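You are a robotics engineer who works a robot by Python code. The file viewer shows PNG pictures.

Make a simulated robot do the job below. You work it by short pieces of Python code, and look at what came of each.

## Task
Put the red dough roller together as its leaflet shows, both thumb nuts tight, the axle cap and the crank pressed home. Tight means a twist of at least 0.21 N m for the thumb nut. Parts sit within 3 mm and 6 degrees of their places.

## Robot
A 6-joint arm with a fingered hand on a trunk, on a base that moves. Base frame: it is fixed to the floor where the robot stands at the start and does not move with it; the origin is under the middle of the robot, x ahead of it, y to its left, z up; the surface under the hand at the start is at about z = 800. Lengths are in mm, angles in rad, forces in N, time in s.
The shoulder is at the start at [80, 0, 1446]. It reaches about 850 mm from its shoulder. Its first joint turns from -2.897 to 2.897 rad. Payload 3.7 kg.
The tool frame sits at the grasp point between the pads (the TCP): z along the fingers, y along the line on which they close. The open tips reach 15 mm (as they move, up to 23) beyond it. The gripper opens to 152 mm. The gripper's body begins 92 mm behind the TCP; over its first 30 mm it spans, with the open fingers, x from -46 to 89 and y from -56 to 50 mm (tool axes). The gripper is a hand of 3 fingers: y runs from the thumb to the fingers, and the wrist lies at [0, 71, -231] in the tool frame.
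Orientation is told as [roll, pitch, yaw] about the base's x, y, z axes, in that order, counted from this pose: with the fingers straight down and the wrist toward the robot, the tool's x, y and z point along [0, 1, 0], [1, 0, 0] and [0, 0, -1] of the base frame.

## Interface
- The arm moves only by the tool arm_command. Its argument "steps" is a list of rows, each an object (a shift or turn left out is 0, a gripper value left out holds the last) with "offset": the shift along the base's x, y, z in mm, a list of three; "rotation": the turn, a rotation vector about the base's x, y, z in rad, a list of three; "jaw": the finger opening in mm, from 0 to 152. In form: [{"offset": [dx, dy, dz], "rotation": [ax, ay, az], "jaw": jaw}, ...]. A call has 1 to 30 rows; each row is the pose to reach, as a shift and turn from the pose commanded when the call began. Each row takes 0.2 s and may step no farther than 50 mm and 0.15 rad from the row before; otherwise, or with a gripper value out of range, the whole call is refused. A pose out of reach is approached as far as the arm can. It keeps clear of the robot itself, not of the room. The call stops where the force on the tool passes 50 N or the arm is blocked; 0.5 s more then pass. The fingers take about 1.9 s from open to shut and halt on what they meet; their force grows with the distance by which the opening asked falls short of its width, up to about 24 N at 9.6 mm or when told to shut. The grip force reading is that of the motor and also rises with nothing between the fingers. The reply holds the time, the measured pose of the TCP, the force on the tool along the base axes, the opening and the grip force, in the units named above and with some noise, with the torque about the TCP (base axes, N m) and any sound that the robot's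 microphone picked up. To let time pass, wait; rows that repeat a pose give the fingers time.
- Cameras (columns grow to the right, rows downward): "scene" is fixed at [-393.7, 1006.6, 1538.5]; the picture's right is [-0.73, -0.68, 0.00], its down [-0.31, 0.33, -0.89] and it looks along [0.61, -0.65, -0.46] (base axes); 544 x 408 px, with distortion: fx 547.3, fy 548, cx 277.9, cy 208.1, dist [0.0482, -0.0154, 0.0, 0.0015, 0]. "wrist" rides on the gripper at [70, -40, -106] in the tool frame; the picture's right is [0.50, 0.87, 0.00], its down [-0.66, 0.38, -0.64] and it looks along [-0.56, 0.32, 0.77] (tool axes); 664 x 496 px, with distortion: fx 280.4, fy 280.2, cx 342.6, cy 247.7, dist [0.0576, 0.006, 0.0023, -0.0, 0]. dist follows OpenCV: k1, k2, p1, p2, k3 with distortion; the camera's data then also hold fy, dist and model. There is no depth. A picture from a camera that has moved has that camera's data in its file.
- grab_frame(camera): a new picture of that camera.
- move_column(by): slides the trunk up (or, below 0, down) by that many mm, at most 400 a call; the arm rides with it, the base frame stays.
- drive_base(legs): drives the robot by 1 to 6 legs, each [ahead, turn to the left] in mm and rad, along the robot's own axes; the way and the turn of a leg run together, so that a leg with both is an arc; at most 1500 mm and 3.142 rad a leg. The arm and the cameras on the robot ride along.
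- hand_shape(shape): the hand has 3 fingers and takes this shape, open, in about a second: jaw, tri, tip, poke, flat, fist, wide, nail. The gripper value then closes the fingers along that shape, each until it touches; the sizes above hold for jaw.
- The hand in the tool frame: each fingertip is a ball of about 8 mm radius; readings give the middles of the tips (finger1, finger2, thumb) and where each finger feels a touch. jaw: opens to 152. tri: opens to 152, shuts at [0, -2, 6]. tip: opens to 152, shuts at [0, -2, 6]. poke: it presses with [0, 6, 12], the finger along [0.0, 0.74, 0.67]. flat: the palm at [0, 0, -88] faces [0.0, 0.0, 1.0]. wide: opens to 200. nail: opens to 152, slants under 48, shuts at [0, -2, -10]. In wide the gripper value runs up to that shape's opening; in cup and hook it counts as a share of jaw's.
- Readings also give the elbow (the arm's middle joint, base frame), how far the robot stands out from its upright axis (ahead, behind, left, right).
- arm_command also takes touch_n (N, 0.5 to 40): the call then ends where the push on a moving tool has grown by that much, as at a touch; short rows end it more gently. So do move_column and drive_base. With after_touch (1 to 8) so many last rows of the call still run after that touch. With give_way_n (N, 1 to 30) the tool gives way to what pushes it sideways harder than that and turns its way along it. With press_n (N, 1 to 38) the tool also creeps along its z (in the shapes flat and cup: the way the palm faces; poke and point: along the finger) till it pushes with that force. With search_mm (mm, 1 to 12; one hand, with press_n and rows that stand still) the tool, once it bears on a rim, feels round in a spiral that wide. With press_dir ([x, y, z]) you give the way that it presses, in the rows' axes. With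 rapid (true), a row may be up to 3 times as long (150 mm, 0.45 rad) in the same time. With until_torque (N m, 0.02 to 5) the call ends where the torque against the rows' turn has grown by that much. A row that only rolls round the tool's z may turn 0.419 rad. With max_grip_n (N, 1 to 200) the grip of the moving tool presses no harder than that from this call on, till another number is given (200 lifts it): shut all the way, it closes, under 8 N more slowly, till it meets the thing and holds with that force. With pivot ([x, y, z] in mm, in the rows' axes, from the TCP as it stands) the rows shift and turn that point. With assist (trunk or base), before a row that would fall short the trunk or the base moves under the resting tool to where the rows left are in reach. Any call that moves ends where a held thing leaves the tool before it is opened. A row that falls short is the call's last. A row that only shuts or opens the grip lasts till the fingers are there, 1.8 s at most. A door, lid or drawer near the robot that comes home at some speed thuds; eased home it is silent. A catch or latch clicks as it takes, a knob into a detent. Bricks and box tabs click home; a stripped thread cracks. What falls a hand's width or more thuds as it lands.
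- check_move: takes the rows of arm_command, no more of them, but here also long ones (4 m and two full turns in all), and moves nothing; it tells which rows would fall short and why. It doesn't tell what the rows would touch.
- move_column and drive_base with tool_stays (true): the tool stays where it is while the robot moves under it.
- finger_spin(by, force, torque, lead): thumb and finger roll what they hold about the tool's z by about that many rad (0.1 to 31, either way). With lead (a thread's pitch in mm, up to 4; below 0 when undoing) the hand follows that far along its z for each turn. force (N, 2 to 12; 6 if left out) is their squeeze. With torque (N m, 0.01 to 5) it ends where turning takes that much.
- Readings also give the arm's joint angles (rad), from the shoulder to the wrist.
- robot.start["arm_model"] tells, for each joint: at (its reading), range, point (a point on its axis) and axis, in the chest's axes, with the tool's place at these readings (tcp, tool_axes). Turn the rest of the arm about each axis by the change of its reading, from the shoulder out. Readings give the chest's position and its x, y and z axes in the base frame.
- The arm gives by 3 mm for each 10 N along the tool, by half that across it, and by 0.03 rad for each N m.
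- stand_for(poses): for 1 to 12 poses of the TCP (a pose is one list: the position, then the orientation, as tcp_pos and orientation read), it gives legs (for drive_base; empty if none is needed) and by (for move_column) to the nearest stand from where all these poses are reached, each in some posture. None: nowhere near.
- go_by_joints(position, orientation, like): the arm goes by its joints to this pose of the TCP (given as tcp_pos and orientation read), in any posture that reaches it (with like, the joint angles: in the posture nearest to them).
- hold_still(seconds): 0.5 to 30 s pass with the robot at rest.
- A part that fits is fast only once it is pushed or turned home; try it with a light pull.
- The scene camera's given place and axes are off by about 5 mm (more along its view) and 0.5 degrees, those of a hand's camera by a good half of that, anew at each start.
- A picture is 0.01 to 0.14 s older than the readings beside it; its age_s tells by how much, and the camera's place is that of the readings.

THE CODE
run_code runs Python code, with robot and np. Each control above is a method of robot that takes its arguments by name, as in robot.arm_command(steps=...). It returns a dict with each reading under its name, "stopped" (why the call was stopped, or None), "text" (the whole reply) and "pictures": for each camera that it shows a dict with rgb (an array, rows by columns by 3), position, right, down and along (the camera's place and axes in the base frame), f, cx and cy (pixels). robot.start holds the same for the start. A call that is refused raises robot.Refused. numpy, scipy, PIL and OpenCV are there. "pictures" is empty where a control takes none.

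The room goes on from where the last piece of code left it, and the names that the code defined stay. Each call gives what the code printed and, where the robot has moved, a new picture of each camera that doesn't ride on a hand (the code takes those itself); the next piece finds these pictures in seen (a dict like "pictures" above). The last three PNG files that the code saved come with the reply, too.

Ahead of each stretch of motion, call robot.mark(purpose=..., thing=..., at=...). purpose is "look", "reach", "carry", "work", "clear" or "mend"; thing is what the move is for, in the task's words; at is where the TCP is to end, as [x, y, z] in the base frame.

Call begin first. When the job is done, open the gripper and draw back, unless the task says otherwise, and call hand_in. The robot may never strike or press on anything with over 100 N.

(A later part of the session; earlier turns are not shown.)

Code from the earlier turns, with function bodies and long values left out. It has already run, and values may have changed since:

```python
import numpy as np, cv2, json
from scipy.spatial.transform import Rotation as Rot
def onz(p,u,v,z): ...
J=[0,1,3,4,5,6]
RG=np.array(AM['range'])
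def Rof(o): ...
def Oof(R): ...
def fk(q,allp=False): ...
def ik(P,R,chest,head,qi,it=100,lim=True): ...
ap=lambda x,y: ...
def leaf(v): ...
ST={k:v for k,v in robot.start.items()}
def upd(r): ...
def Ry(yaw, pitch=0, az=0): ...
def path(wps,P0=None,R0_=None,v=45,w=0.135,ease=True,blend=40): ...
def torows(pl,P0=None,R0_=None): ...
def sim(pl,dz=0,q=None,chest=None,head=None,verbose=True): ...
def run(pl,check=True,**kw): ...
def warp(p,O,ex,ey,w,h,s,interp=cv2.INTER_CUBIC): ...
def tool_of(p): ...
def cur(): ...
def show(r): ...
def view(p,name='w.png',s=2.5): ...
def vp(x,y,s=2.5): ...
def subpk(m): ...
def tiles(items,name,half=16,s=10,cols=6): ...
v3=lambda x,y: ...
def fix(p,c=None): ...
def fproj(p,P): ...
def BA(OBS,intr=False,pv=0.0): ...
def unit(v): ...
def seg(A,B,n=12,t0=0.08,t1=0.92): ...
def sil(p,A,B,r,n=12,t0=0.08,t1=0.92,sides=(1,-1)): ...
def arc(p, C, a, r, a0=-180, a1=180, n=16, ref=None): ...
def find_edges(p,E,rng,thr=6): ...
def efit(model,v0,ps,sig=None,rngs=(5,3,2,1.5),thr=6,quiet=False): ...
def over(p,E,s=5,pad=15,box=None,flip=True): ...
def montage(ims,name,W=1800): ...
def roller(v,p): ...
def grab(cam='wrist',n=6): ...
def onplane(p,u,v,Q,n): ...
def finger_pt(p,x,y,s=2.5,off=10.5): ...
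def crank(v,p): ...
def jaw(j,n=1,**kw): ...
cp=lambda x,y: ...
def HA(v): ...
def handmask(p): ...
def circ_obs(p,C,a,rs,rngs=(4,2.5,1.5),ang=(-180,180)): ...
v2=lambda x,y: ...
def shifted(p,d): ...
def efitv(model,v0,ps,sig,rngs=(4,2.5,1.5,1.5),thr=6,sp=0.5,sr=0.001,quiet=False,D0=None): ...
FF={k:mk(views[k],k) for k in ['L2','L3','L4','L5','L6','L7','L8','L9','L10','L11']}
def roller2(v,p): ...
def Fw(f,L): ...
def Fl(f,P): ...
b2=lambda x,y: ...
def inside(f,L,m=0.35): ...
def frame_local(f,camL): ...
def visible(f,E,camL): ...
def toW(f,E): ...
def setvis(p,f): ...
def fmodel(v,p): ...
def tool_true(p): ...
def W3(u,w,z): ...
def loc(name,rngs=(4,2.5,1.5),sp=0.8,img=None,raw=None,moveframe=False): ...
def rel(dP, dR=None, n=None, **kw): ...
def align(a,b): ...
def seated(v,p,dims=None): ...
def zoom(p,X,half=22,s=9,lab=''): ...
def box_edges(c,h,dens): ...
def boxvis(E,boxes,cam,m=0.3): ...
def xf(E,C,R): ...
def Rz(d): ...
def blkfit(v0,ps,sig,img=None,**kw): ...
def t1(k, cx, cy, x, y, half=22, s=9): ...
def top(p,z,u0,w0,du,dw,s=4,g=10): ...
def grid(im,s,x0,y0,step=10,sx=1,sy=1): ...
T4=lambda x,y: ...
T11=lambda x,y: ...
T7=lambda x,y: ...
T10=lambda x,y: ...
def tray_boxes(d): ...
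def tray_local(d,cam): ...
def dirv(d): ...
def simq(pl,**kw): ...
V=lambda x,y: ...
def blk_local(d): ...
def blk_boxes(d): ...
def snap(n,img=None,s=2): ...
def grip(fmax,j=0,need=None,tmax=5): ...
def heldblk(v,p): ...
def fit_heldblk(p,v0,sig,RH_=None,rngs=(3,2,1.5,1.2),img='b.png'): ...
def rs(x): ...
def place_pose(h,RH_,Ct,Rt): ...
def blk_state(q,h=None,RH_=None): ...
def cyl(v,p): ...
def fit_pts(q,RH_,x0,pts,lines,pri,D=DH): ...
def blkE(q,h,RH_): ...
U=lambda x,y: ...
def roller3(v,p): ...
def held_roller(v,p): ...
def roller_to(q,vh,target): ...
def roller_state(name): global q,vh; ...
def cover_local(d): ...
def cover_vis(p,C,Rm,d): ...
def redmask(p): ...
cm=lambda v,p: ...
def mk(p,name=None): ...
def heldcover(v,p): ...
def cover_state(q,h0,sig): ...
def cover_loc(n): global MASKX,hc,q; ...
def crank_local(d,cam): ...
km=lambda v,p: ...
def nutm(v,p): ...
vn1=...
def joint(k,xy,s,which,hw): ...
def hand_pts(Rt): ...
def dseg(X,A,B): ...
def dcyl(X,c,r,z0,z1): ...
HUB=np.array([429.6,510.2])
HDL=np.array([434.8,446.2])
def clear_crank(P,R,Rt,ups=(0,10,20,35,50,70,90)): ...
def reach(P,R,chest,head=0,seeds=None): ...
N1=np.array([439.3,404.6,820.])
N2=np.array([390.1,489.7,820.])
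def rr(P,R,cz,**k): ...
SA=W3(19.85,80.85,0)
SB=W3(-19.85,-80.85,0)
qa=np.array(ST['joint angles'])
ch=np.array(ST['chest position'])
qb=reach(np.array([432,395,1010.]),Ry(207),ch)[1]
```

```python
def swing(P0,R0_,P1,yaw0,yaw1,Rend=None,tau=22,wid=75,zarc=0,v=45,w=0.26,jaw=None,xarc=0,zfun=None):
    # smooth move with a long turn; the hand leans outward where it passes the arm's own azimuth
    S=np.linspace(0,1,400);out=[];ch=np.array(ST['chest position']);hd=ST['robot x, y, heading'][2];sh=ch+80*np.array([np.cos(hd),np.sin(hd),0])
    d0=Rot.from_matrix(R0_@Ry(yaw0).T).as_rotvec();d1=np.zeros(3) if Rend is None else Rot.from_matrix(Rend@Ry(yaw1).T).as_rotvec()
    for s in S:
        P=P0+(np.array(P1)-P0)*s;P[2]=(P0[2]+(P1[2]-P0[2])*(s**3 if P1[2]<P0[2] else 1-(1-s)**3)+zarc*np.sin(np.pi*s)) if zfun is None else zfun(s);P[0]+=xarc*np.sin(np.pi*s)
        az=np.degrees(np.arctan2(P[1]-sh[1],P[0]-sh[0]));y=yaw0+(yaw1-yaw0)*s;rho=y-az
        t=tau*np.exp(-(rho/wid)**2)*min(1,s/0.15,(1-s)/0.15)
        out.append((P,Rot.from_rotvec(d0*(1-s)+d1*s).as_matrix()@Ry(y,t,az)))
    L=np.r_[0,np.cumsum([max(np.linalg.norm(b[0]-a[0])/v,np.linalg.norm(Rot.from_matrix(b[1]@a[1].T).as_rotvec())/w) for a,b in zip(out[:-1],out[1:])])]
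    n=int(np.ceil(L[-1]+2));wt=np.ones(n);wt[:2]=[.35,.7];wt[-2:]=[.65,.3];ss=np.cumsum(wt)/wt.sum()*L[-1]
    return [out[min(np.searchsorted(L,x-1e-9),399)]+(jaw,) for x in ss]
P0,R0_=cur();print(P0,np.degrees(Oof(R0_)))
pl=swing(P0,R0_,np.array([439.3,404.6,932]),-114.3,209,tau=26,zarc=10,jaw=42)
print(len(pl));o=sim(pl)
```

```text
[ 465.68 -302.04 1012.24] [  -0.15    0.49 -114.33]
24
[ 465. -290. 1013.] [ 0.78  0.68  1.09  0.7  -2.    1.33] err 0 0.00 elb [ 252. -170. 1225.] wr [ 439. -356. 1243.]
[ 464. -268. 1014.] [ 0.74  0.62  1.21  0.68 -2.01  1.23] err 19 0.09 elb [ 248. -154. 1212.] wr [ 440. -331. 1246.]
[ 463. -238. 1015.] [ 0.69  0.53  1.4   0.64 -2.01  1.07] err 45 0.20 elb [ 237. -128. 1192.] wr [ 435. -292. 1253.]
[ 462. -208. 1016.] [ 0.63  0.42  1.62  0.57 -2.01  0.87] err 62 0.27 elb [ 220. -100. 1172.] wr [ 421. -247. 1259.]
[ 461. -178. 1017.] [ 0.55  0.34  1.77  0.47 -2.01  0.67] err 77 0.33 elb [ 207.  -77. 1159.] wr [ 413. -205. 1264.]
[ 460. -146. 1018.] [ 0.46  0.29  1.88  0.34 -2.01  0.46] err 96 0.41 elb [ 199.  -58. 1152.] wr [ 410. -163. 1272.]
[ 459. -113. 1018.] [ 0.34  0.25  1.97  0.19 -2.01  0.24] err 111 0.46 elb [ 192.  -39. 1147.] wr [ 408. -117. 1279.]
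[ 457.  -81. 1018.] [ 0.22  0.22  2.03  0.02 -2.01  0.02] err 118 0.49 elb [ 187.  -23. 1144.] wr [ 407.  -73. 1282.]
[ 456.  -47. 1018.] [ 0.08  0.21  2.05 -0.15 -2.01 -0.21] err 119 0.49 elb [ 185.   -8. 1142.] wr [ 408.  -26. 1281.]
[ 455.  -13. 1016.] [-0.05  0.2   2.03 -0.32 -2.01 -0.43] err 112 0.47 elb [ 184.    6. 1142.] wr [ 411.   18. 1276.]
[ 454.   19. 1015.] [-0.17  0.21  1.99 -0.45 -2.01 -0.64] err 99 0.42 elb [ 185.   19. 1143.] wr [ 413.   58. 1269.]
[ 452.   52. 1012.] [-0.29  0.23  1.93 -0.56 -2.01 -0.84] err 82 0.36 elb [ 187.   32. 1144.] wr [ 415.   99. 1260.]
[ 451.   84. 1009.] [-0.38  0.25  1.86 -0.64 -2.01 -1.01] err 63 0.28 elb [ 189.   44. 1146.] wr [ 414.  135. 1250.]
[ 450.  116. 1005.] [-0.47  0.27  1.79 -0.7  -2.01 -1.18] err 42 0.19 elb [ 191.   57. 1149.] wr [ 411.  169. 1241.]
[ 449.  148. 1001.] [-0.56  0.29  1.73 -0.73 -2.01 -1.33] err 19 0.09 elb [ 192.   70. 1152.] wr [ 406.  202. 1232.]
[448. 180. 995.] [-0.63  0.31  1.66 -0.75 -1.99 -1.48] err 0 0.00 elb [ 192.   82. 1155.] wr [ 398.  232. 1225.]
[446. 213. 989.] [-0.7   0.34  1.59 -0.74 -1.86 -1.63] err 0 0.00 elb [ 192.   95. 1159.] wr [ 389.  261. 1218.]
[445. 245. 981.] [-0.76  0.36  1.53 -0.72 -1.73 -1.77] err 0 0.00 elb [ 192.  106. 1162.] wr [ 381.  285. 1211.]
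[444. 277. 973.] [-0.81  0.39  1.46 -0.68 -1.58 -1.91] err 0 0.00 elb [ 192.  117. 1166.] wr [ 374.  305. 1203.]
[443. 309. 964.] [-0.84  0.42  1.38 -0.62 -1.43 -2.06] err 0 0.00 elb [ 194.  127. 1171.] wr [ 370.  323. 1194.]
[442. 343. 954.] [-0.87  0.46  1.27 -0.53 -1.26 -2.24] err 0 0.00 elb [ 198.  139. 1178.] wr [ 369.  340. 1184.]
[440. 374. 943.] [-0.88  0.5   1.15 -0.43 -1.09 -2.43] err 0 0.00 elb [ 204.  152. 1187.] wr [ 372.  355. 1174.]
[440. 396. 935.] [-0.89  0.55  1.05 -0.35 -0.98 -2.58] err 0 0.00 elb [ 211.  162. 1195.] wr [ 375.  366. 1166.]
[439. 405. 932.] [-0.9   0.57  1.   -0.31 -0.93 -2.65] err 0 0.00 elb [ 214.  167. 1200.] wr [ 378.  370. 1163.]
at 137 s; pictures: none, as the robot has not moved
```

```python
def jswing(qa,qb,Pfun,q6fun=None,v=45,w=0.26,jaw=None,ch=None,hd=None,N=200):
    ch=np.array(ST['chest position']) if ch is None else np.array(ch,float);hd=ST['robot x, y, heading'][2] if hd is None else hd;Z=Rz(np.degrees(hd))
    q=qa.copy();out=[];Q=[]
    for s in np.linspace(0,1,N):
        q[4:]=qa[4:]+(qb[4:]-qa[4:])*s
        if q6fun: q[5]=q6fun(s)
        Pt=Z.T@(Pfun(s)-ch)
        for it in range(20):
            p,r,pts,axs=fk(q,True);e=Pt-p
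            if np.linalg.norm(e)<.01: break
            Jm=np.cross(axs[:3],p-pts[:3]).T;q[[0,1,3]]+=np.linalg.solve(Jm.T@Jm+np.eye(3),Jm.T@e)
        out.append((Z@p+ch,Z@r));Q.append(q.copy())
    L=np.r_[0,np.cumsum([max(np.linalg.norm(b[0]-a[0])/v,np.linalg.norm(Rot.from_matrix(b[1]@a[1].T).as_rotvec())/w) for a,b in zip(out[:-1],out[1:])])]
    n=int(np.ceil(L[-1]+2));wt=np.ones(n);wt[:2]=[.35,.7];wt[-2:]=[.65,.3];ss=np.cumsum(wt)/wt.sum()*L[-1]
    return [out[min(np.searchsorted(L,x-1e-9),N-1)]+(jaw,) for x in ss]
from scipy.interpolate import PchipInterpolator as PC
P1=np.array([439.3,404.6,932]);qb=reach(P1,Ry(209),ch)[1];qa=ik(P0,R0_,ch,0,np.array(ST['joint angles']))[0]
Pf=PC([0,.2,.5,.8,1],[P0,[510,-170,1015],[545,60,975],[490,290,950],P1])
pl=jswing(qa,qb,Pf,PC([0,.4,.6,1],[qa[5],-1.9,-1.78,qb[5]]),jaw=42);pl[-1]=(P1,Ry(209),42)
print(len(pl));o=sim(pl);print([round(np.degrees(np.arccos(-R[2,2]))) for _,R,_ in pl])
print(robot.check_move(steps=torows(pl))['text'])
```

```text
52
[ 468. -296. 1013.] [ 0.79  0.6   1.25  0.69 -1.95  1.35] err 0 0.00 elb [ 236. -156. 1206.] wr [ 420. -342. 1245.]
[ 474. -283. 1013.] [ 0.76  0.51  1.4   0.67 -1.95  1.27] err 0 0.00 elb [ 224. -136. 1189.] wr [ 411. -314. 1244.]
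[ 485. -254. 1014.] [ 0.69  0.4   1.58  0.63 -1.94  1.09] err 0 0.00 elb [ 207. -105. 1168.] wr [ 402. -268. 1241.]
[ 496. -221. 1015.] [ 0.62  0.32  1.69  0.58 -1.94  0.88] err 0 0.00 elb [ 193.  -81. 1155.] wr [ 397. -228. 1235.]
[ 506. -187. 1015.] [ 0.56  0.25  1.77  0.53 -1.94  0.68] err 0 0.00 elb [ 181.  -62. 1147.] wr [ 394. -195. 1229.]
[ 514. -151. 1014.] [ 0.49  0.2   1.81  0.48 -1.93  0.48] err 0 0.00 elb [ 172.  -48. 1142.] wr [ 393. -166. 1223.]
[ 522. -114. 1010.] [ 0.42  0.18  1.82  0.42 -1.92  0.27] err 0 0.00 elb [ 168.  -38. 1139.] wr [ 398. -141. 1215.]
[ 531.  -72. 1002.] [ 0.34  0.18  1.78  0.37 -1.91  0.05] err 0 0.00 elb [ 170.  -31. 1139.] wr [ 410. -116. 1206.]
[537. -32. 993.] [ 0.26  0.19  1.73  0.32 -1.9  -0.15] err 0 0.00 elb [ 177.  -26. 1141.] wr [ 426.  -94. 1198.]
[542.   7. 984.] [ 0.19  0.23  1.65  0.27 -1.89 -0.36] err 0 0.00 elb [ 190.  -20. 1144.] wr [ 445.  -70. 1191.]
[545.  46. 977.] [ 0.11  0.27  1.57  0.22 -1.87 -0.56] err 0 0.00 elb [ 204.  -14. 1149.] wr [ 464.  -44. 1186.]
[544.  85. 972.] [ 0.04  0.31  1.49  0.16 -1.83 -0.76] err 0 0.00 elb [ 219.   -4. 1155.] wr [ 481.  -14. 1182.]
[539. 121. 968.] [-0.04  0.35  1.42  0.12 -1.8  -0.94] err 0 0.00 elb [ 232.    7. 1161.] wr [ 495.   17. 1181.]
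[531. 158. 964.] [-0.12  0.4   1.34  0.07 -1.76 -1.13] err 0 0.00 elb [ 245.   21. 1169.] wr [ 507.   53. 1180.]
[521. 194. 960.] [-0.21  0.46  1.26  0.03 -1.7  -1.31] err 0 0.00 elb [ 258.   39. 1178.] wr [ 516.   94. 1180.]
[512. 225. 957.] [-0.29  0.51  1.16 -0.01 -1.64 -1.47] err 0 0.00 elb [ 269.   58. 1188.] wr [ 522.  133. 1180.]
[502. 255. 954.] [-0.38  0.58  1.04 -0.05 -1.57 -1.63] err 0 0.00 elb [ 282.   80. 1203.] wr [ 527.  177. 1181.]
[492. 279. 953.] [-0.45  0.65  0.92 -0.09 -1.5  -1.78] err 0 0.00 elb [ 292.  103. 1218.] wr [ 527.  216. 1183.]
[488. 288. 953.] [-0.48  0.61  1.01 -0.1  -1.47 -1.84] err 0 0.00 elb [ 279.  104. 1209.] wr [ 512.  225. 1185.]
[484. 297. 952.] [-0.51  0.61  1.01 -0.12 -1.44 -1.9 ] err 0 0.00 elb [ 275.  110. 1209.] wr [ 505.  239. 1185.]
[476. 297. 960.] [-0.52  0.86  0.53 -0.13 -1.42 -1.92] err 0 0.00 elb [ 324.  141. 1272.] wr [ 542.  266. 1190.]
[482. 304. 951.] [-0.53  0.67  0.89 -0.13 -1.41 -1.94] err 0 0.00 elb [ 287.  122. 1223.] wr [ 512.  255. 1185.]
[479. 310. 951.] [-0.55  0.72  0.79 -0.14 -1.39 -1.98] err 0 0.00 elb [ 295.  133. 1237.] wr [ 516.  269. 1186.]
[471. 309. 959.] [-0.56  0.48  1.26 -0.15 -1.38 -2.  ] err 0 0.00 elb [ 239.  101. 1182.] wr [ 462.  241. 1190.]
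[431. 296. 987.] [-0.61  0.94  0.43 -0.16 -1.54 -2.12] err 0 0.00 elb [ 324.  169. 1295.] wr [ 529.  310. 1207.]
[431. 296. 987.] [-0.61  0.94  0.43 -0.16 -1.54 -2.12] err 0 0.00 elb [ 324.  169. 1295.] wr [ 529.  310. 1207.]
[ 324.  223. 1122.] [-0.63  0.75  1.26 -0.29 -2.01 -2.38] err 126 0.54 elb [ 289.  152. 1242.] wr [ 493.  300. 1321.]
[ 324.  223. 1122.] [-0.63  0.75  1.26 -0.29 -2.01 -2.38] err 126 0.54 elb [ 289.  152. 1242.] wr [ 493.  300. 1321.]
[ 324.  223. 1122.] [-0.63  0.75  1.26 -0.29 -2.01 -2.38] err 126 0.54 elb [ 289.  152. 1242.] wr [ 493.  300. 1321.]
[ 324.  223. 1122.] [-0.63  0.75  1.26 -0.29 -2.01 -2.38] err 126 0.54 elb [ 289.  152. 1242.] wr [ 493.  300. 1321.]
[460. 323. 962.] [-0.63  0.42  1.36 -0.18 -1.3  -2.12] err 0 0.00 elb [ 219.  101. 1172.] wr [ 433.  255. 1192.]
[460. 323. 962.] [-0.63  0.42  1.36 -0.18 -1.3  -2.12] err 0 0.00 elb [ 219.  101. 1172.] wr [ 433.  255. 1192.]
[460. 323. 962.] [-0.63  0.42  1.36 -0.18 -1.3  -2.12] err 0 0.00 elb [ 219.  101. 1172.] wr [ 433.  255. 1192.]
[460. 323. 962.] [-0.63  0.42  1.36 -0.18 -1.3  -2.12] err 0 0.00 elb [ 219.  101. 1172.] wr [ 433.  255. 1192.]
[460. 323. 962.] [-0.63  0.42  1.36 -0.18 -1.3  -2.12] err 0 0.00 elb [ 219.  101. 1172.] wr [ 433.  255. 1192.]
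[467. 332. 951.] [-0.64  0.54  1.13 -0.18 -1.29 -2.14] err 0 0.00 elb [ 247.  124. 1195.] wr [ 459.  280. 1187.]
[415. 297. 990.] [-0.65  0.9   0.52 -0.18 -1.59 -2.22] err 0 0.00 elb [ 311.  175. 1283.] wr [ 513.  327. 1208.]
[415. 297. 990.] [-0.65  0.9   0.52 -0.18 -1.59 -2.22] err 0 0.00 elb [ 311.  175. 1283.] wr [ 513.  327. 1208.]
[467. 339. 947.] [-0.66  0.75  0.74 -0.19 -1.26 -2.18] err 0 0.00 elb [ 285.  158. 1242.] wr [ 489.  316. 1186.]
[467. 339. 947.] [-0.66  0.75  0.74 -0.19 -1.26 -2.18] err 0 0.00 elb [ 285.  158. 1242.] wr [ 489.  316. 1186.]
[463. 348. 945.] [-0.69  0.62  0.98 -0.21 -1.22 -2.24] err 0 0.00 elb [ 256.  145. 1211.] wr [ 458.  312. 1184.]
[460. 353. 946.] [-0.71  0.57  1.07 -0.22 -1.19 -2.28] err 0 0.00 elb [ 242.  139. 1200.] wr [ 442.  311. 1183.]
[457. 359. 945.] [-0.73  0.79  0.65 -0.23 -1.17 -2.32] err 0 0.00 elb [ 280.  179. 1254.] wr [ 470.  349. 1185.]
[433. 340. 977.] [-0.74  0.28  1.59 -0.23 -1.15 -2.35] err 0 0.00 elb [ 176.   88. 1151.] wr [ 367.  263. 1196.]
[436. 346. 971.] [-0.75  0.31  1.53 -0.24 -1.14 -2.37] err 0 0.00 elb [ 181.   95. 1155.] wr [ 372.  273. 1192.]
[456. 369. 940.] [-0.76  0.71  0.79 -0.24 -1.12 -2.39] err 0 0.00 elb [ 261.  173. 1233.] wr [ 448.  351. 1180.]
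[442. 363. 956.] [-0.78  0.4   1.35 -0.25 -1.09 -2.43] err 0 0.00 elb [ 198.  118. 1169.] wr [ 385.  304. 1183.]
[453. 378. 937.] [-0.79  0.69  0.82 -0.26 -1.08 -2.45] err 0 0.00 elb [ 252.  175. 1228.] wr [ 434.  359. 1177.]
[448. 377. 942.] [-0.81  0.53  1.12 -0.26 -1.06 -2.47] err 0 0.00 elb [ 220.  146. 1191.] wr [ 403.  335. 1176.]
[448. 389. 935.] [-0.84  0.73  0.72 -0.28 -1.02 -2.53] err 0 0.00 elb [ 252.  189. 1239.] wr [ 424.  379. 1175.]
[442. 400. 933.] [-0.88  0.78  0.61 -0.3  -0.96 -2.61] err 0 0.00 elb [ 251.  205. 1252.] wr [ 413.  398. 1172.]
[439. 405. 932.] [-0.9   0.57  1.   -0.31 -0.93 -2.65] err 0 0.00 elb [ 214.  167. 1200.] wr [ 378.  370. 1163.]
[7, 14, 24, 31, 37, 42, 45, 47, 47, 47, 46, 46, 45, 44, 42, 39, 37, 34, 33, 31, 34, 30, 30, 28, 39, 39, 58, 58, 58, 58, 24, 24, 24, 24, 24, 22, 40, 40, 24, 24, 19, 17, 20, 18, 17, 15, 12, 12, 9, 11, 11, 0]
Traceback (most recent call last):
  File "code93", line 22, in <module>
    print(robot.check_move(steps=torows(pl))['text'])
          ~~~~~~~~~~~~~~~~^^^^^^^^^^^^^^^^^^
Refused: the rows must be a list of 1 to 30 entries
at 137 s; pictures: none, as the robot has not moved
```

```python
def jspline(S,Qs,v=45,w=0.26,jaw=None,ch=None,hd=None,N=400):
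    ch=np.array(ST['chest position']) if ch is None else np.array(ch,float);hd=ST['robot x, y, heading'][2] if hd is None else hd;Z=Rz(np.degrees(hd))
    Qs=[np.array(q,float) if len(q)==7 else np.insert(np.array(q,float),2,0) for q in Qs];f=PC(S,Qs);out=[]
    for s in np.linspace(0,1,N):
        p,r=fk(f(s));out.append((Z@p+ch,Z@r))
    L=np.r_[0,np.cumsum([max(np.linalg.norm(b[0]-a[0])/v,np.linalg.norm(Rot.from_matrix(b[1]@a[1].T).as_rotvec())/w) for a,b in zip(out[:-1],out[1:])])]
    n=int(np.ceil(L[-1]+2));wt=np.ones(n);wt[:2]=[.35,.7];wt[-2:]=[.65,.3];ss=np.cumsum(wt)/wt.sum()*L[-1]
    return [out[min(np.searchsorted(L,x-1e-9),N-1)]+(jaw,) for x in ss]
pl=jspline([0,.2,.45,.7,1],[qa,(0.55,0.30,1.70,0.52,-1.92,0.62),(0.15,0.22,1.68,0.24,-1.88,-0.45),(-0.36,0.38,1.42,-0.05,-1.55,-1.55),qb],jaw=42);pl[-1]=(P1,Ry(209),42)
print(len(pl));o=sim(pl);print([round(np.degrees(np.arccos(-R[2,2]))) for _,R,_ in pl])
print([round(float((hand_pts(50)[:,:3]@R.T+P)[:,2].min()-11)) for P,R,_ in pl])
print(robot.check_move(steps=torows(pl))['text'])
```

```text
25
[ 472. -297. 1008.] [ 0.78  0.66  1.11  0.69 -1.94  1.33] err 0 0.00 elb [ 248. -167. 1221.] wr [ 434. -353. 1240.]
[ 483. -286. 1006.] [ 0.75  0.58  1.26  0.66 -1.94  1.21] err 0 0.00 elb [ 238. -147. 1202.] wr [ 430. -325. 1238.]
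[ 497. -264. 1009.] [ 0.7   0.47  1.45  0.63 -1.93  1.05] err 0 0.00 elb [ 223. -119. 1181.] wr [ 421. -285. 1237.]
[ 509. -236. 1017.] [ 0.64  0.38  1.6   0.58 -1.93  0.88] err 0 0.00 elb [ 208.  -94. 1165.] wr [ 411. -246. 1237.]
[ 521. -202. 1020.] [ 0.57  0.31  1.69  0.53 -1.92  0.68] err 0 0.00 elb [ 196.  -74. 1155.] wr [ 408. -210. 1233.]
[ 534. -165. 1013.] [ 0.5   0.28  1.7   0.48 -1.92  0.47] err 0 0.00 elb [ 193.  -61. 1151.] wr [ 416. -183. 1223.]
[ 543. -124. 1006.] [ 0.42  0.26  1.7   0.43 -1.91  0.26] err 0 0.00 elb [ 190.  -49. 1148.] wr [ 423. -155. 1213.]
[ 548.  -82. 1000.] [ 0.35  0.24  1.69  0.37 -1.9   0.06] err 0 0.00 elb [ 189.  -39. 1146.] wr [ 430. -127. 1206.]
[548. -40. 996.] [ 0.27  0.23  1.69  0.32 -1.9  -0.14] err 0 0.00 elb [ 187.  -29. 1144.] wr [ 436. -100. 1200.]
[545.   0. 992.] [ 0.2   0.22  1.68  0.27 -1.89 -0.32] err 0 0.00 elb [ 187.  -21. 1144.] wr [ 441.  -73. 1196.]
[539.  43. 989.] [ 0.12  0.22  1.68  0.22 -1.87 -0.52] err 0 0.00 elb [ 189.  -12. 1144.] wr [ 446.  -44. 1194.]
[535.  81. 988.] [ 0.04  0.23  1.65  0.17 -1.84 -0.7 ] err 0 0.00 elb [ 194.   -4. 1145.] wr [ 453.  -16. 1193.]
[531. 119. 986.] [-0.04  0.26  1.62  0.13 -1.8  -0.88] err 0 0.00 elb [ 202.    6. 1148.] wr [ 462.   16. 1193.]
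[527. 156. 984.] [-0.13  0.29  1.57  0.08 -1.74 -1.06] err 0 0.00 elb [ 211.   17. 1152.] wr [ 469.   49. 1192.]
[520. 190. 981.] [-0.21  0.32  1.52  0.03 -1.68 -1.23] err 0 0.00 elb [ 219.   29. 1156.] wr [ 475.   82. 1192.]
[511. 222. 976.] [-0.29  0.35  1.47 -0.01 -1.61 -1.4 ] err 0 0.00 elb [ 226.   44. 1161.] wr [ 477.  118. 1191.]
[500. 249. 971.] [-0.37  0.38  1.41 -0.05 -1.54 -1.57] err 0 0.00 elb [ 230.   58. 1165.] wr [ 475.  152. 1190.]
[487. 273. 964.] [-0.44  0.41  1.37 -0.09 -1.48 -1.73] err 0 0.00 elb [ 232.   72. 1169.] wr [ 470.  185. 1188.]
[475. 295. 956.] [-0.52  0.43  1.31 -0.13 -1.4  -1.89] err 0 0.00 elb [ 233.   88. 1174.] wr [ 461.  219. 1185.]
[465. 316. 949.] [-0.6   0.46  1.25 -0.17 -1.31 -2.05] err 0 0.00 elb [ 232.  104. 1179.] wr [ 450.  253. 1182.]
[457. 336. 943.] [-0.68  0.49  1.19 -0.21 -1.22 -2.21] err 0 0.00 elb [ 230.  120. 1184.] wr [ 436.  285. 1178.]
[451. 357. 938.] [-0.75  0.51  1.13 -0.24 -1.13 -2.36] err 0 0.00 elb [ 226.  136. 1189.] wr [ 419.  315. 1173.]
[445. 380. 934.] [-0.83  0.54  1.06 -0.28 -1.02 -2.52] err 0 0.00 elb [ 220.  152. 1194.] wr [ 398.  345. 1168.]
[442. 396. 932.] [-0.87  0.56  1.02 -0.3  -0.96 -2.61] err 0 0.00 elb [ 216.  162. 1198.] wr [ 385.  362. 1164.]
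[439. 405. 932.] [-0.9   0.57  1.   -0.31 -0.93 -2.65] err 0 0.00 elb [ 214.  167. 1200.] wr [ 378.  370. 1163.]
[4, 12, 21, 30, 37, 41, 44, 46, 47, 48, 48, 48, 48, 47, 45, 43, 39, 35, 30, 25, 19, 13, 6, 2, 0]
[989, 983, 983, 985, 983, 973, 962, 954, 947, 942, 938, 936, 934, 932, 931, 929, 926, 922, 919, 916, 914, 913, 913, 914, 915]
would fall short: row 14, 15, 16, 17, 18, 19, 20, 21, 22, 23, 24, 25 (row 14: joint 6 at its end (1 is at the shoulder); short by 15.0 mm and 2.251 rad; another posture of the arm reaches the last pose; with assist the robot looks for a place from which the rows are in reach)
fingertips at the last pose, as now bent (base frame): [[438.0, 346.0, 927.0], [390.0, 434.0, 926.0], [489.0, 432.0, 926.0]]
at 137 s; pictures: scene
```

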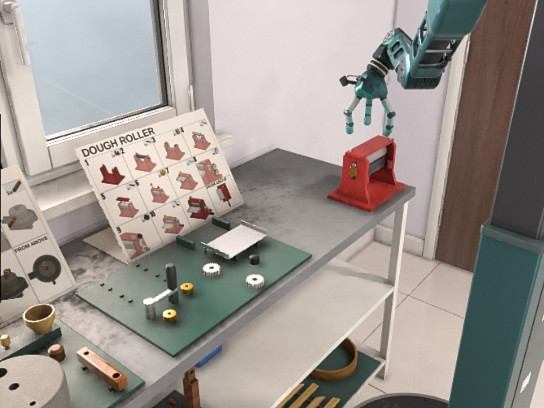

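```python
def torows(pl,P0=None,R0_=None):
    if P0 is None: P0,R0_=cur()
    rows=[];last=np.zeros(3)
    for P,R,j in pl:
        rv=Rot.from_matrix(R@R0_.T).as_rotvec();a=np.linalg.norm(rv)
        if a>1e-6:
            alt=rv/a*(a-2*np.pi)
            if np.linalg.norm(alt-last)<np.linalg.norm(rv-last): rv=alt
        last=rv
        d={'offset':[float(x) for x in P-P0],'rotation':[float(x) for x in rv]}
        if j is not None: d['jaw']=float(j)
        rows.append(d)
    return rows
def lift(pl,fz):
    n=len(pl);return [(P+np.array([0,0,fz((i+1)/n)]),R,j) for i,(P,R,j) in enumerate(pl)]
pl2=lift(pl,PC([0,.1,.3,.6,.85,1],[0,10,4,4,16,3]))
rows=torows(pl2);rv=np.array([r['rotation'] for r in rows]);print(np.linalg.norm(np.diff(rv,axis=0),axis=1))
print(robot.check_move(steps=rows)['text'])
```

```text
[0.17 0.25 0.25 0.26 0.25 0.26 0.26 0.25 0.25 0.27 0.25 0.26 0.26 0.25 0.26 0.26 0.25 0.27 0.29 0.31 0.37 0.53 0.48 0.28]
every row is in reach
fingertips at the last pose, as now bent (base frame): [[438.0, 346.0, 930.0], [390.0, 434.0, 929.0], [489.0, 432.0, 929.0]]
at 137 s; pictures: scene
```

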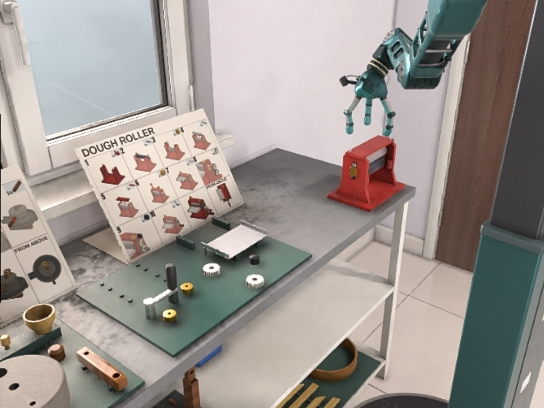

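```python
robot.mark(purpose='reach',thing='first thumb nut',at=[439,405,826])
r=robot.hand_shape(shape='tip');show(r);print(r['fingertips'])
try:
    r=run(pl2,rapid=True)
except robot.Refused as e: print('refused',e)
print(ST['fingertips'])
snap('F1','w.png',2)
```

```text
t 138.3 stop None Pcam [ 465.79 -302.29 1012.24] Ocam [  -0.13    0.47 -114.33] P [464.9, -302.8, 1012.7] F [0.0, 0.6, -0.3] T [0.02, 0.0, 0.0] w 145.2 g 0.1 q [ 0.8   0.71  1.03  0.7  -1.95  1.39] chest [0.5, 0.9, 1468.9]
[[72.3, 42.0, 7.6], [-71.2, 41.9, 5.7], [-0.1, -84.7, 6.0]]
t 143.9 stop None Pcam [440.84 407.   934.4 ] Ocam [   0.11   -0.18 -150.92] P [440.2, 407.3, 934.3] F [0.3, 0.3, -0.1] T [0.02, 0.0, -0.01] w 42.6 g 0.1 q [-0.9   0.58  0.98 -0.31 -0.93 -2.65] chest [0.5, 1.2, 1468.9]
[[25.4, 15.3, 5.8], [-24.6, 15.6, 5.4], [-0.1, -28.9, 6.0]]
at 144 s; pictures: scene, w.png
```

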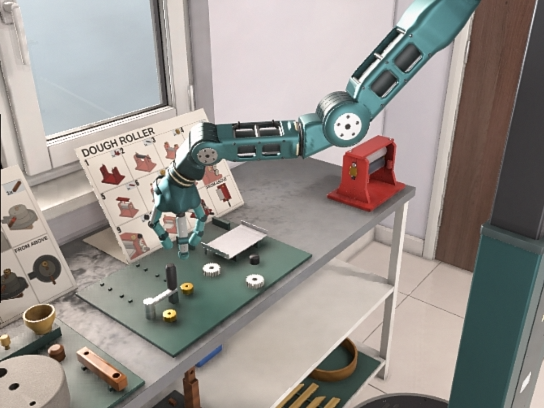

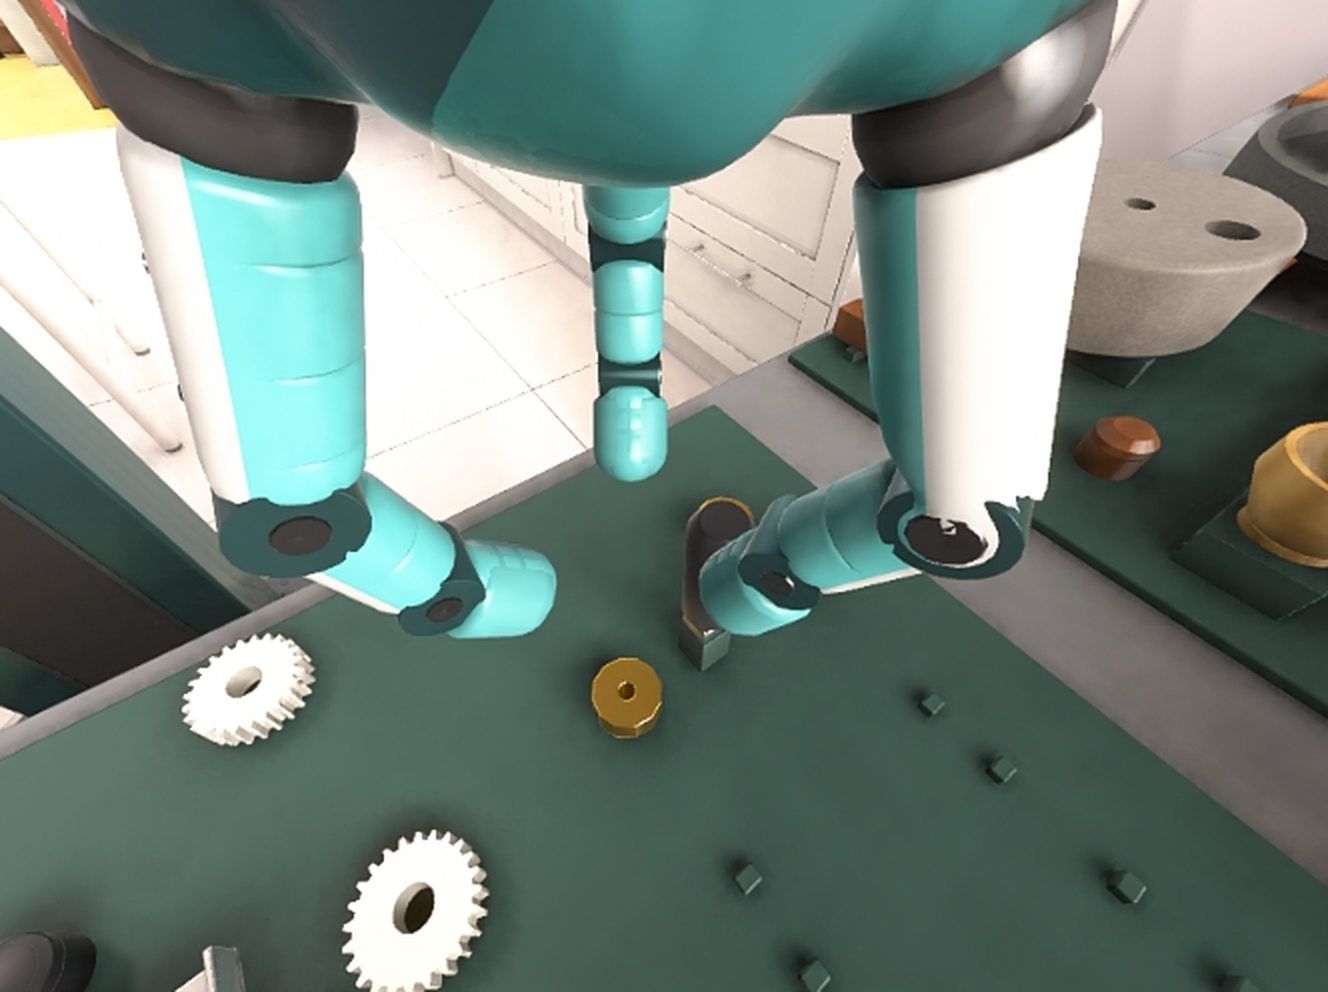

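```python
p=FF['F1']
v=efit(nutm,vn1,[p],[3,3,.3,.1,.3,.1]);print(onz(p,*v2(626,690),825.8))
montage([over(p,nutm(v,p),s=8,pad=12)],'a.png')
print(clear_crank(np.array([440.8,407,826]),cur()[1],29.3))
robot.mark(purpose='reach',thing='first thumb nut',at=[439,405,826])
r=robot.move_column(by=-72);show(r)
snap('F2','w.png',2)
```

```text
fit [439.18 403.73 825.82  13.77  11.54   3.09] 
  sd [0.12 0.08 0.3  0.05 0.26 0.06] n 43 med px 0.18 inl 0.98
[438.5  403.67 825.8 ]
10.4743102849394
t 145.3 stop None Pcam [440.41 408.11 862.62] Ocam [   0.18   -0.21 -150.97] P [439.6, 407.4, 863.7] F [0.2, -0.8, -0.8] T [0.0, 0.01, 0.0] w 42.6 g 0.0 q [-0.9   0.58  0.98 -0.31 -0.93 -2.65] chest [-0.8, 0.6, 1396.5]
at 145 s; pictures: scene, a.png, w.png
```

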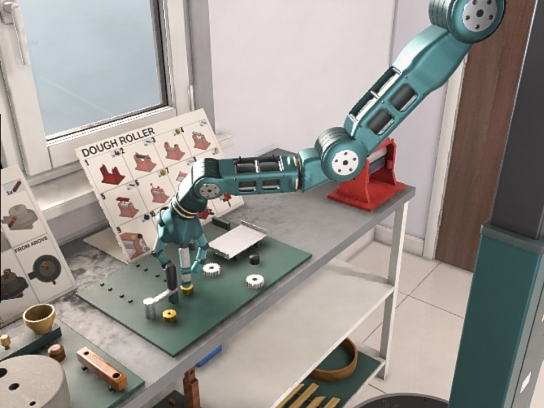

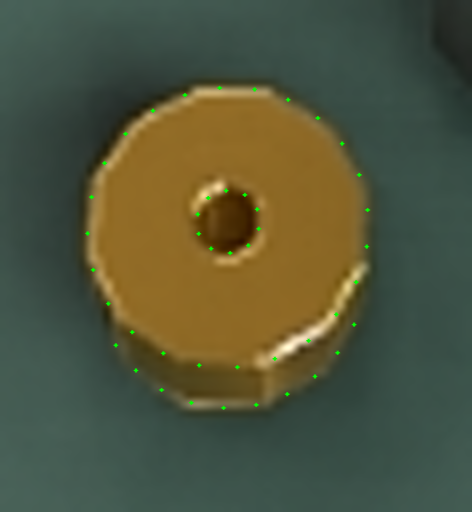

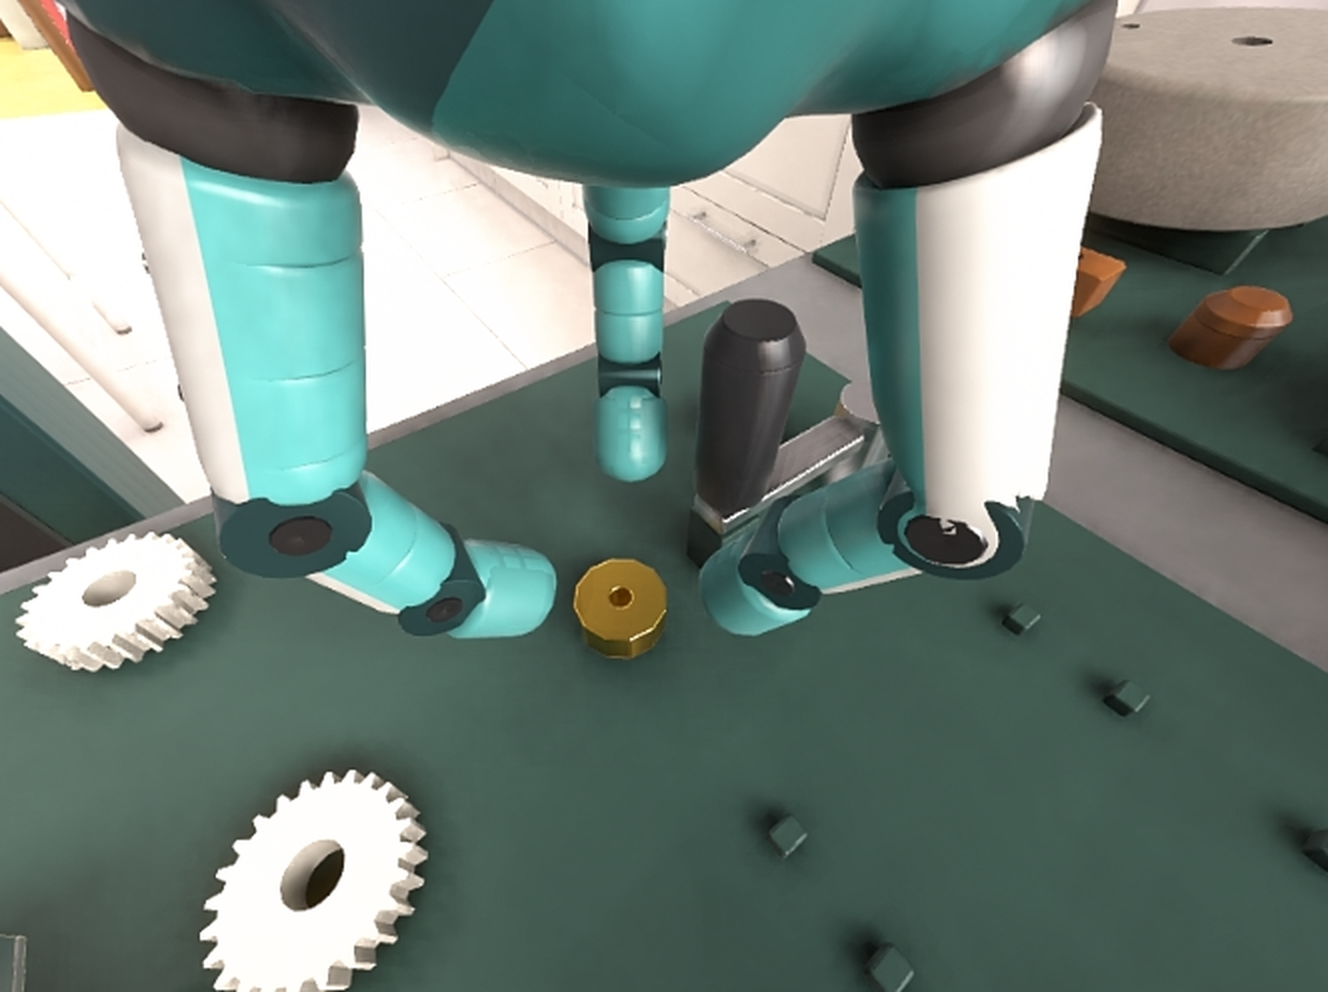

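```python
p=FF['F2']
v=efit(nutm,np.r_[onz(p,*v2(620,597),825.8),vn1[3:]],[p],[3,3,1,.05,.3,.1])
Pt,Rt=p['tool'];print(Pt,v[:3]-Pt)
d=v[:3]+[0,0,0.3]-Pt;print(d)
r=rel(d,n=3,touch_n=4)
snap('F3','w.png',2)
p=FF['F3'];v=efit(nutm,v,[p],[3,3,1,.05,.3,.1]);print('nut in tool',p['tool'][1].T@(v[:3]-p['tool'][0]))
```

```text
fit [438.5  404.82 825.76  13.75  11.63   3.18] 
  sd [0.28 0.15 0.55 0.04 0.21 0.06] n 44 med px 0.15 inl 1.00
[440.41 408.11 862.62] [ -1.91  -3.29 -36.86]
[ -1.91  -3.29 -36.56]
t 147.2 stop None Pcam [439.16 402.99 825.7 ] Ocam [   0.08   -0.14 -151.02] P [439.1, 402.7, 825.6] F [0.2, -0.5, -0.2] T [0.0, 0.01, -0.02] w 42.6 g 0.0 q [-0.89  0.6   0.8  -0.35 -0.78 -2.58] chest [-0.8, 0.6, 1396.5]
fit [439.03 403.87 825.74  13.76  11.42   3.19] 
  sd [0.3  0.17 0.45 0.05 0.17 0.05] n 41 med px 0.17 inl 0.95
nut in tool [-0.84 -0.31 -0.04]
at 147 s; pictures: scene, w.png
```

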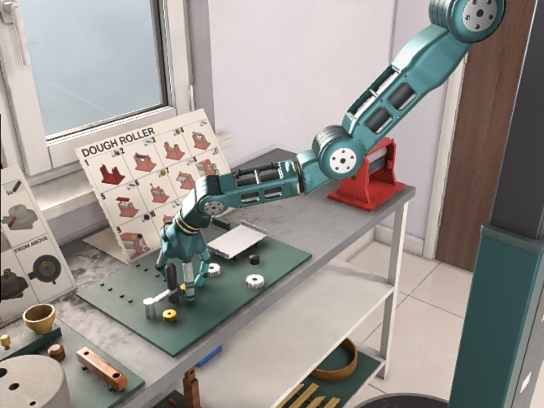

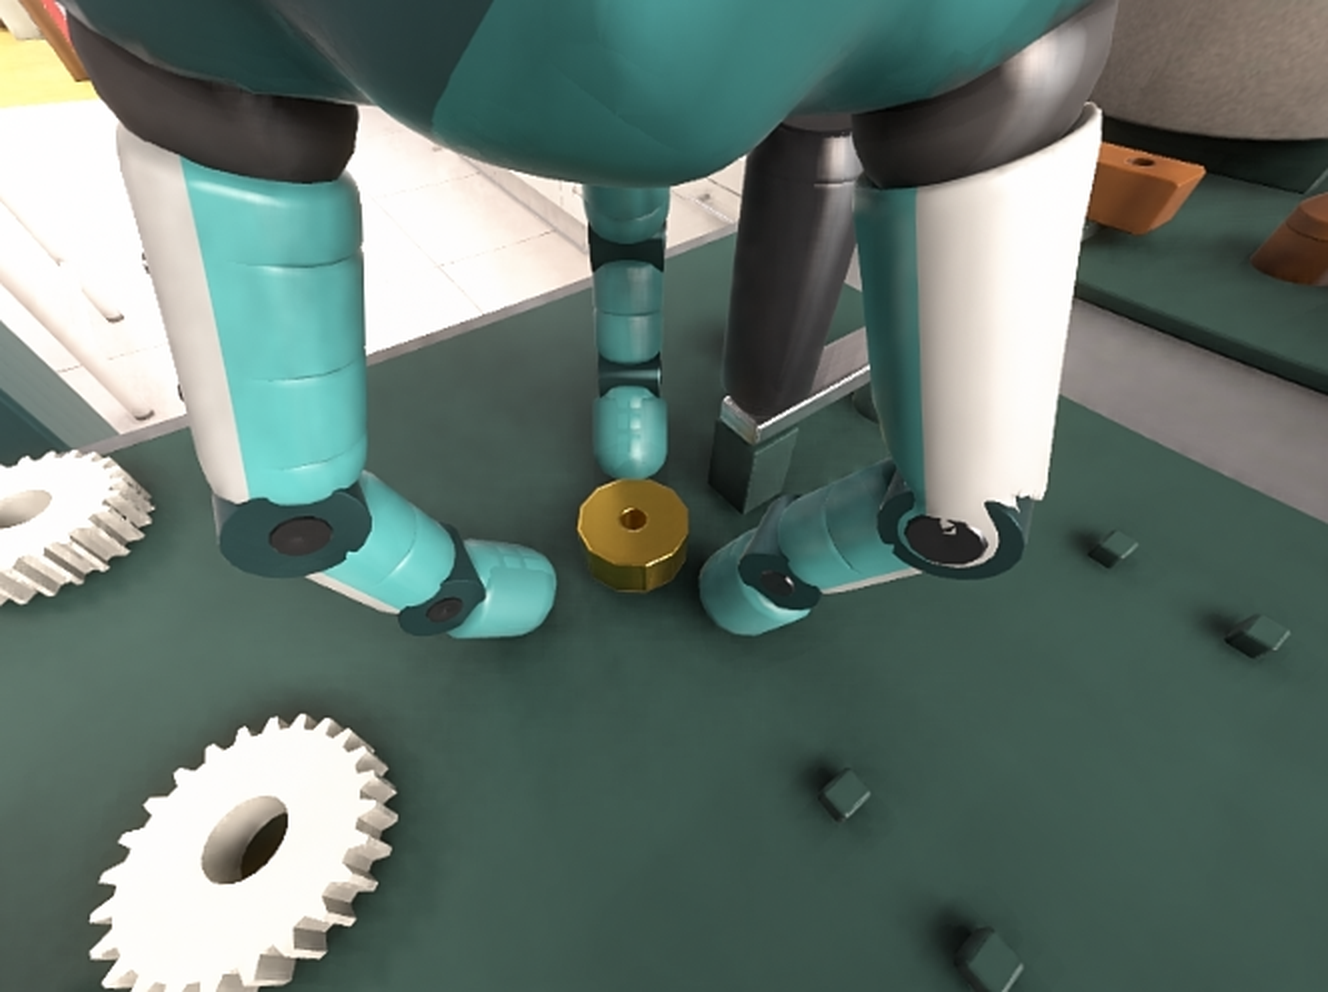

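```python
r=grip(8)
snap('F4','w.png',2)
p=FF['F4'];v4=efit(nutm,v,[p],[3,3,1,.05,.3,.1]);print('nut in tool',p['tool'][1].T@(v4[:3]-p['tool'][0]))
montage([zoom(p,v4[:3]-[0,0,5],50,8)],'a.png')
```

```text
t 148.5 stop None Pcam [438.97 402.85 826.01] Ocam [   0.06   -0.13 -151.03] P [438.9, 402.6, 826.0] F [1.6, -0.4, 0.9] T [-0.01, -0.01, 0.0] w 23.7 g 5.6 q [-0.89  0.6   0.81 -0.35 -0.78 -2.58] chest [-0.9, 0.3, 1396.5]
   > mean force: [0.06, 0.14, 0.11]
   > touch: [[10.7, 5.5, 5.4], [-12.1, 7.2, 7.2], [0.0, -14.2, 5.5]]
tips [[16.8, 9.8, 6.2], [-17.8, 10.1, 6.9], [-0.3, -21.7, 6.3]]
t 149.0 stop None Pcam [438.96 403.04 825.72] Ocam [   0.07   -0.14 -151.03] P [439.0, 402.7, 825.7] F [0.1, 0.0, 0.9] T [-0.02, 0.01, -0.04] w 23.4 g 6.1 q [-0.89  0.6   0.8  -0.35 -0.78 -2.58] chest [-0.8, 0.6, 1396.5]
   > mean force: [-0.53, 0.24, -0.29]
   > touch: [[11.6, 6.1, 5.5], [-11.6, 7.2, 6.5], [0.3, -15.2, 5.6]]
tips [[15.2, 9.4, 5.4], [-17.2, 9.8, 6.1], [0.0, -21.3, 6.0]]
t 149.5 stop None Pcam [439.06 403.03 825.81] Ocam [   0.07   -0.14 -151.03] P [439.0, 402.7, 825.7] F [-0.1, 0.6, 0.1] T [0.05, 0.01, 0.01] w 23.4 g 5.3 q [-0.89  0.6   0.8  -0.35 -0.78 -2.58] chest [-0.8, 0.6, 1396.5]
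   > mean force: [0.06, 0.3, 0.13]
   > touch: [[10.5, 5.5, 6.5], [-11.5, 7.0, 5.7], [0.0, -14.9, 5.4]]
tips [[15.2, 9.4, 5.4], [-17.2, 9.8, 6.1], [0.0, -21.3, 6.0]]
t 150.0 stop None Pcam [439.06 403.02 825.81] Ocam [   0.07   -0.14 -151.02] P [439.0, 402.7, 825.7] F [0.4, -0.2, -0.1] T [-0.01, -0.04, 0.0] w 23.4 g 5.5 q [-0.89  0.6   0.8  -0.35 -0.78 -2.58] chest [-0.8, 0.6, 1396.5]
   > mean force: [-0.18, 0.12, -0.01]
   > touch: [[10.8, 6.2, 6.1], [-12.0, 6.2, 5.9], [0.3, -14.4, 6.0]]
tips [[15.2, 9.4, 5.4], [-17.2, 9.8, 6.1], [0.0, -21.3, 6.0]]
t 150.6 stop None Pcam [439.16 402.9  825.6 ] Ocam [   0.08   -0.15 -151.03] P [439.1, 402.6, 825.5] F [0.8, 0.2, -0.3] T [0.0, 0.03, 0.04] w 24.4 g 5.9 q [-0.89  0.6   0.8  -0.35 -0.78 -2.58] chest [-0.7, 0.7, 1396.5]
   > mean force: [-0.28, -0.26, 0.22]
   > touch: [[11.3, 6.0, 5.3], [-11.6, 6.6, 5.6], [0.5, -16.0, 6.3]]
tips [[15.2, 9.4, 5.4], [-17.2, 9.8, 6.1], [0.0, -21.3, 6.0]]
t 151.1 stop None Pcam [439.06 402.91 825.71] Ocam [   0.08   -0.15 -151.03] P [439.1, 402.6, 825.6] F [0.2, 0.2, -0.1] T [0.03, 0.01, -0.05] w 24.3 g 5.4 q [-0.89  0.6   0.8  -0.35 -0.78 -2.58] chest [-0.7, 0.6, 1396.5]
   > mean force: [-0.15, -0.06, 0.0]
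   > touch: [[10.9, 5.8, 6.4], [-12.3, 7.3, 5.8], [-0.1, -14.2, 5.8]]
tips [[15.2, 9.4, 5.4], [-17.2, 9.8, 6.1], [0.0, -21.3, 6.0]]
fit [439.11 403.43 825.77  13.76  11.7    3.16] 
  sd [0.33 0.19 0.49 0.05 0.19 0.05] n 29 med px 0.21 inl 0.97
nut in tool [-0.43 -0.3  -0.07]
at 151 s; pictures: scene, w.png, a.png
```

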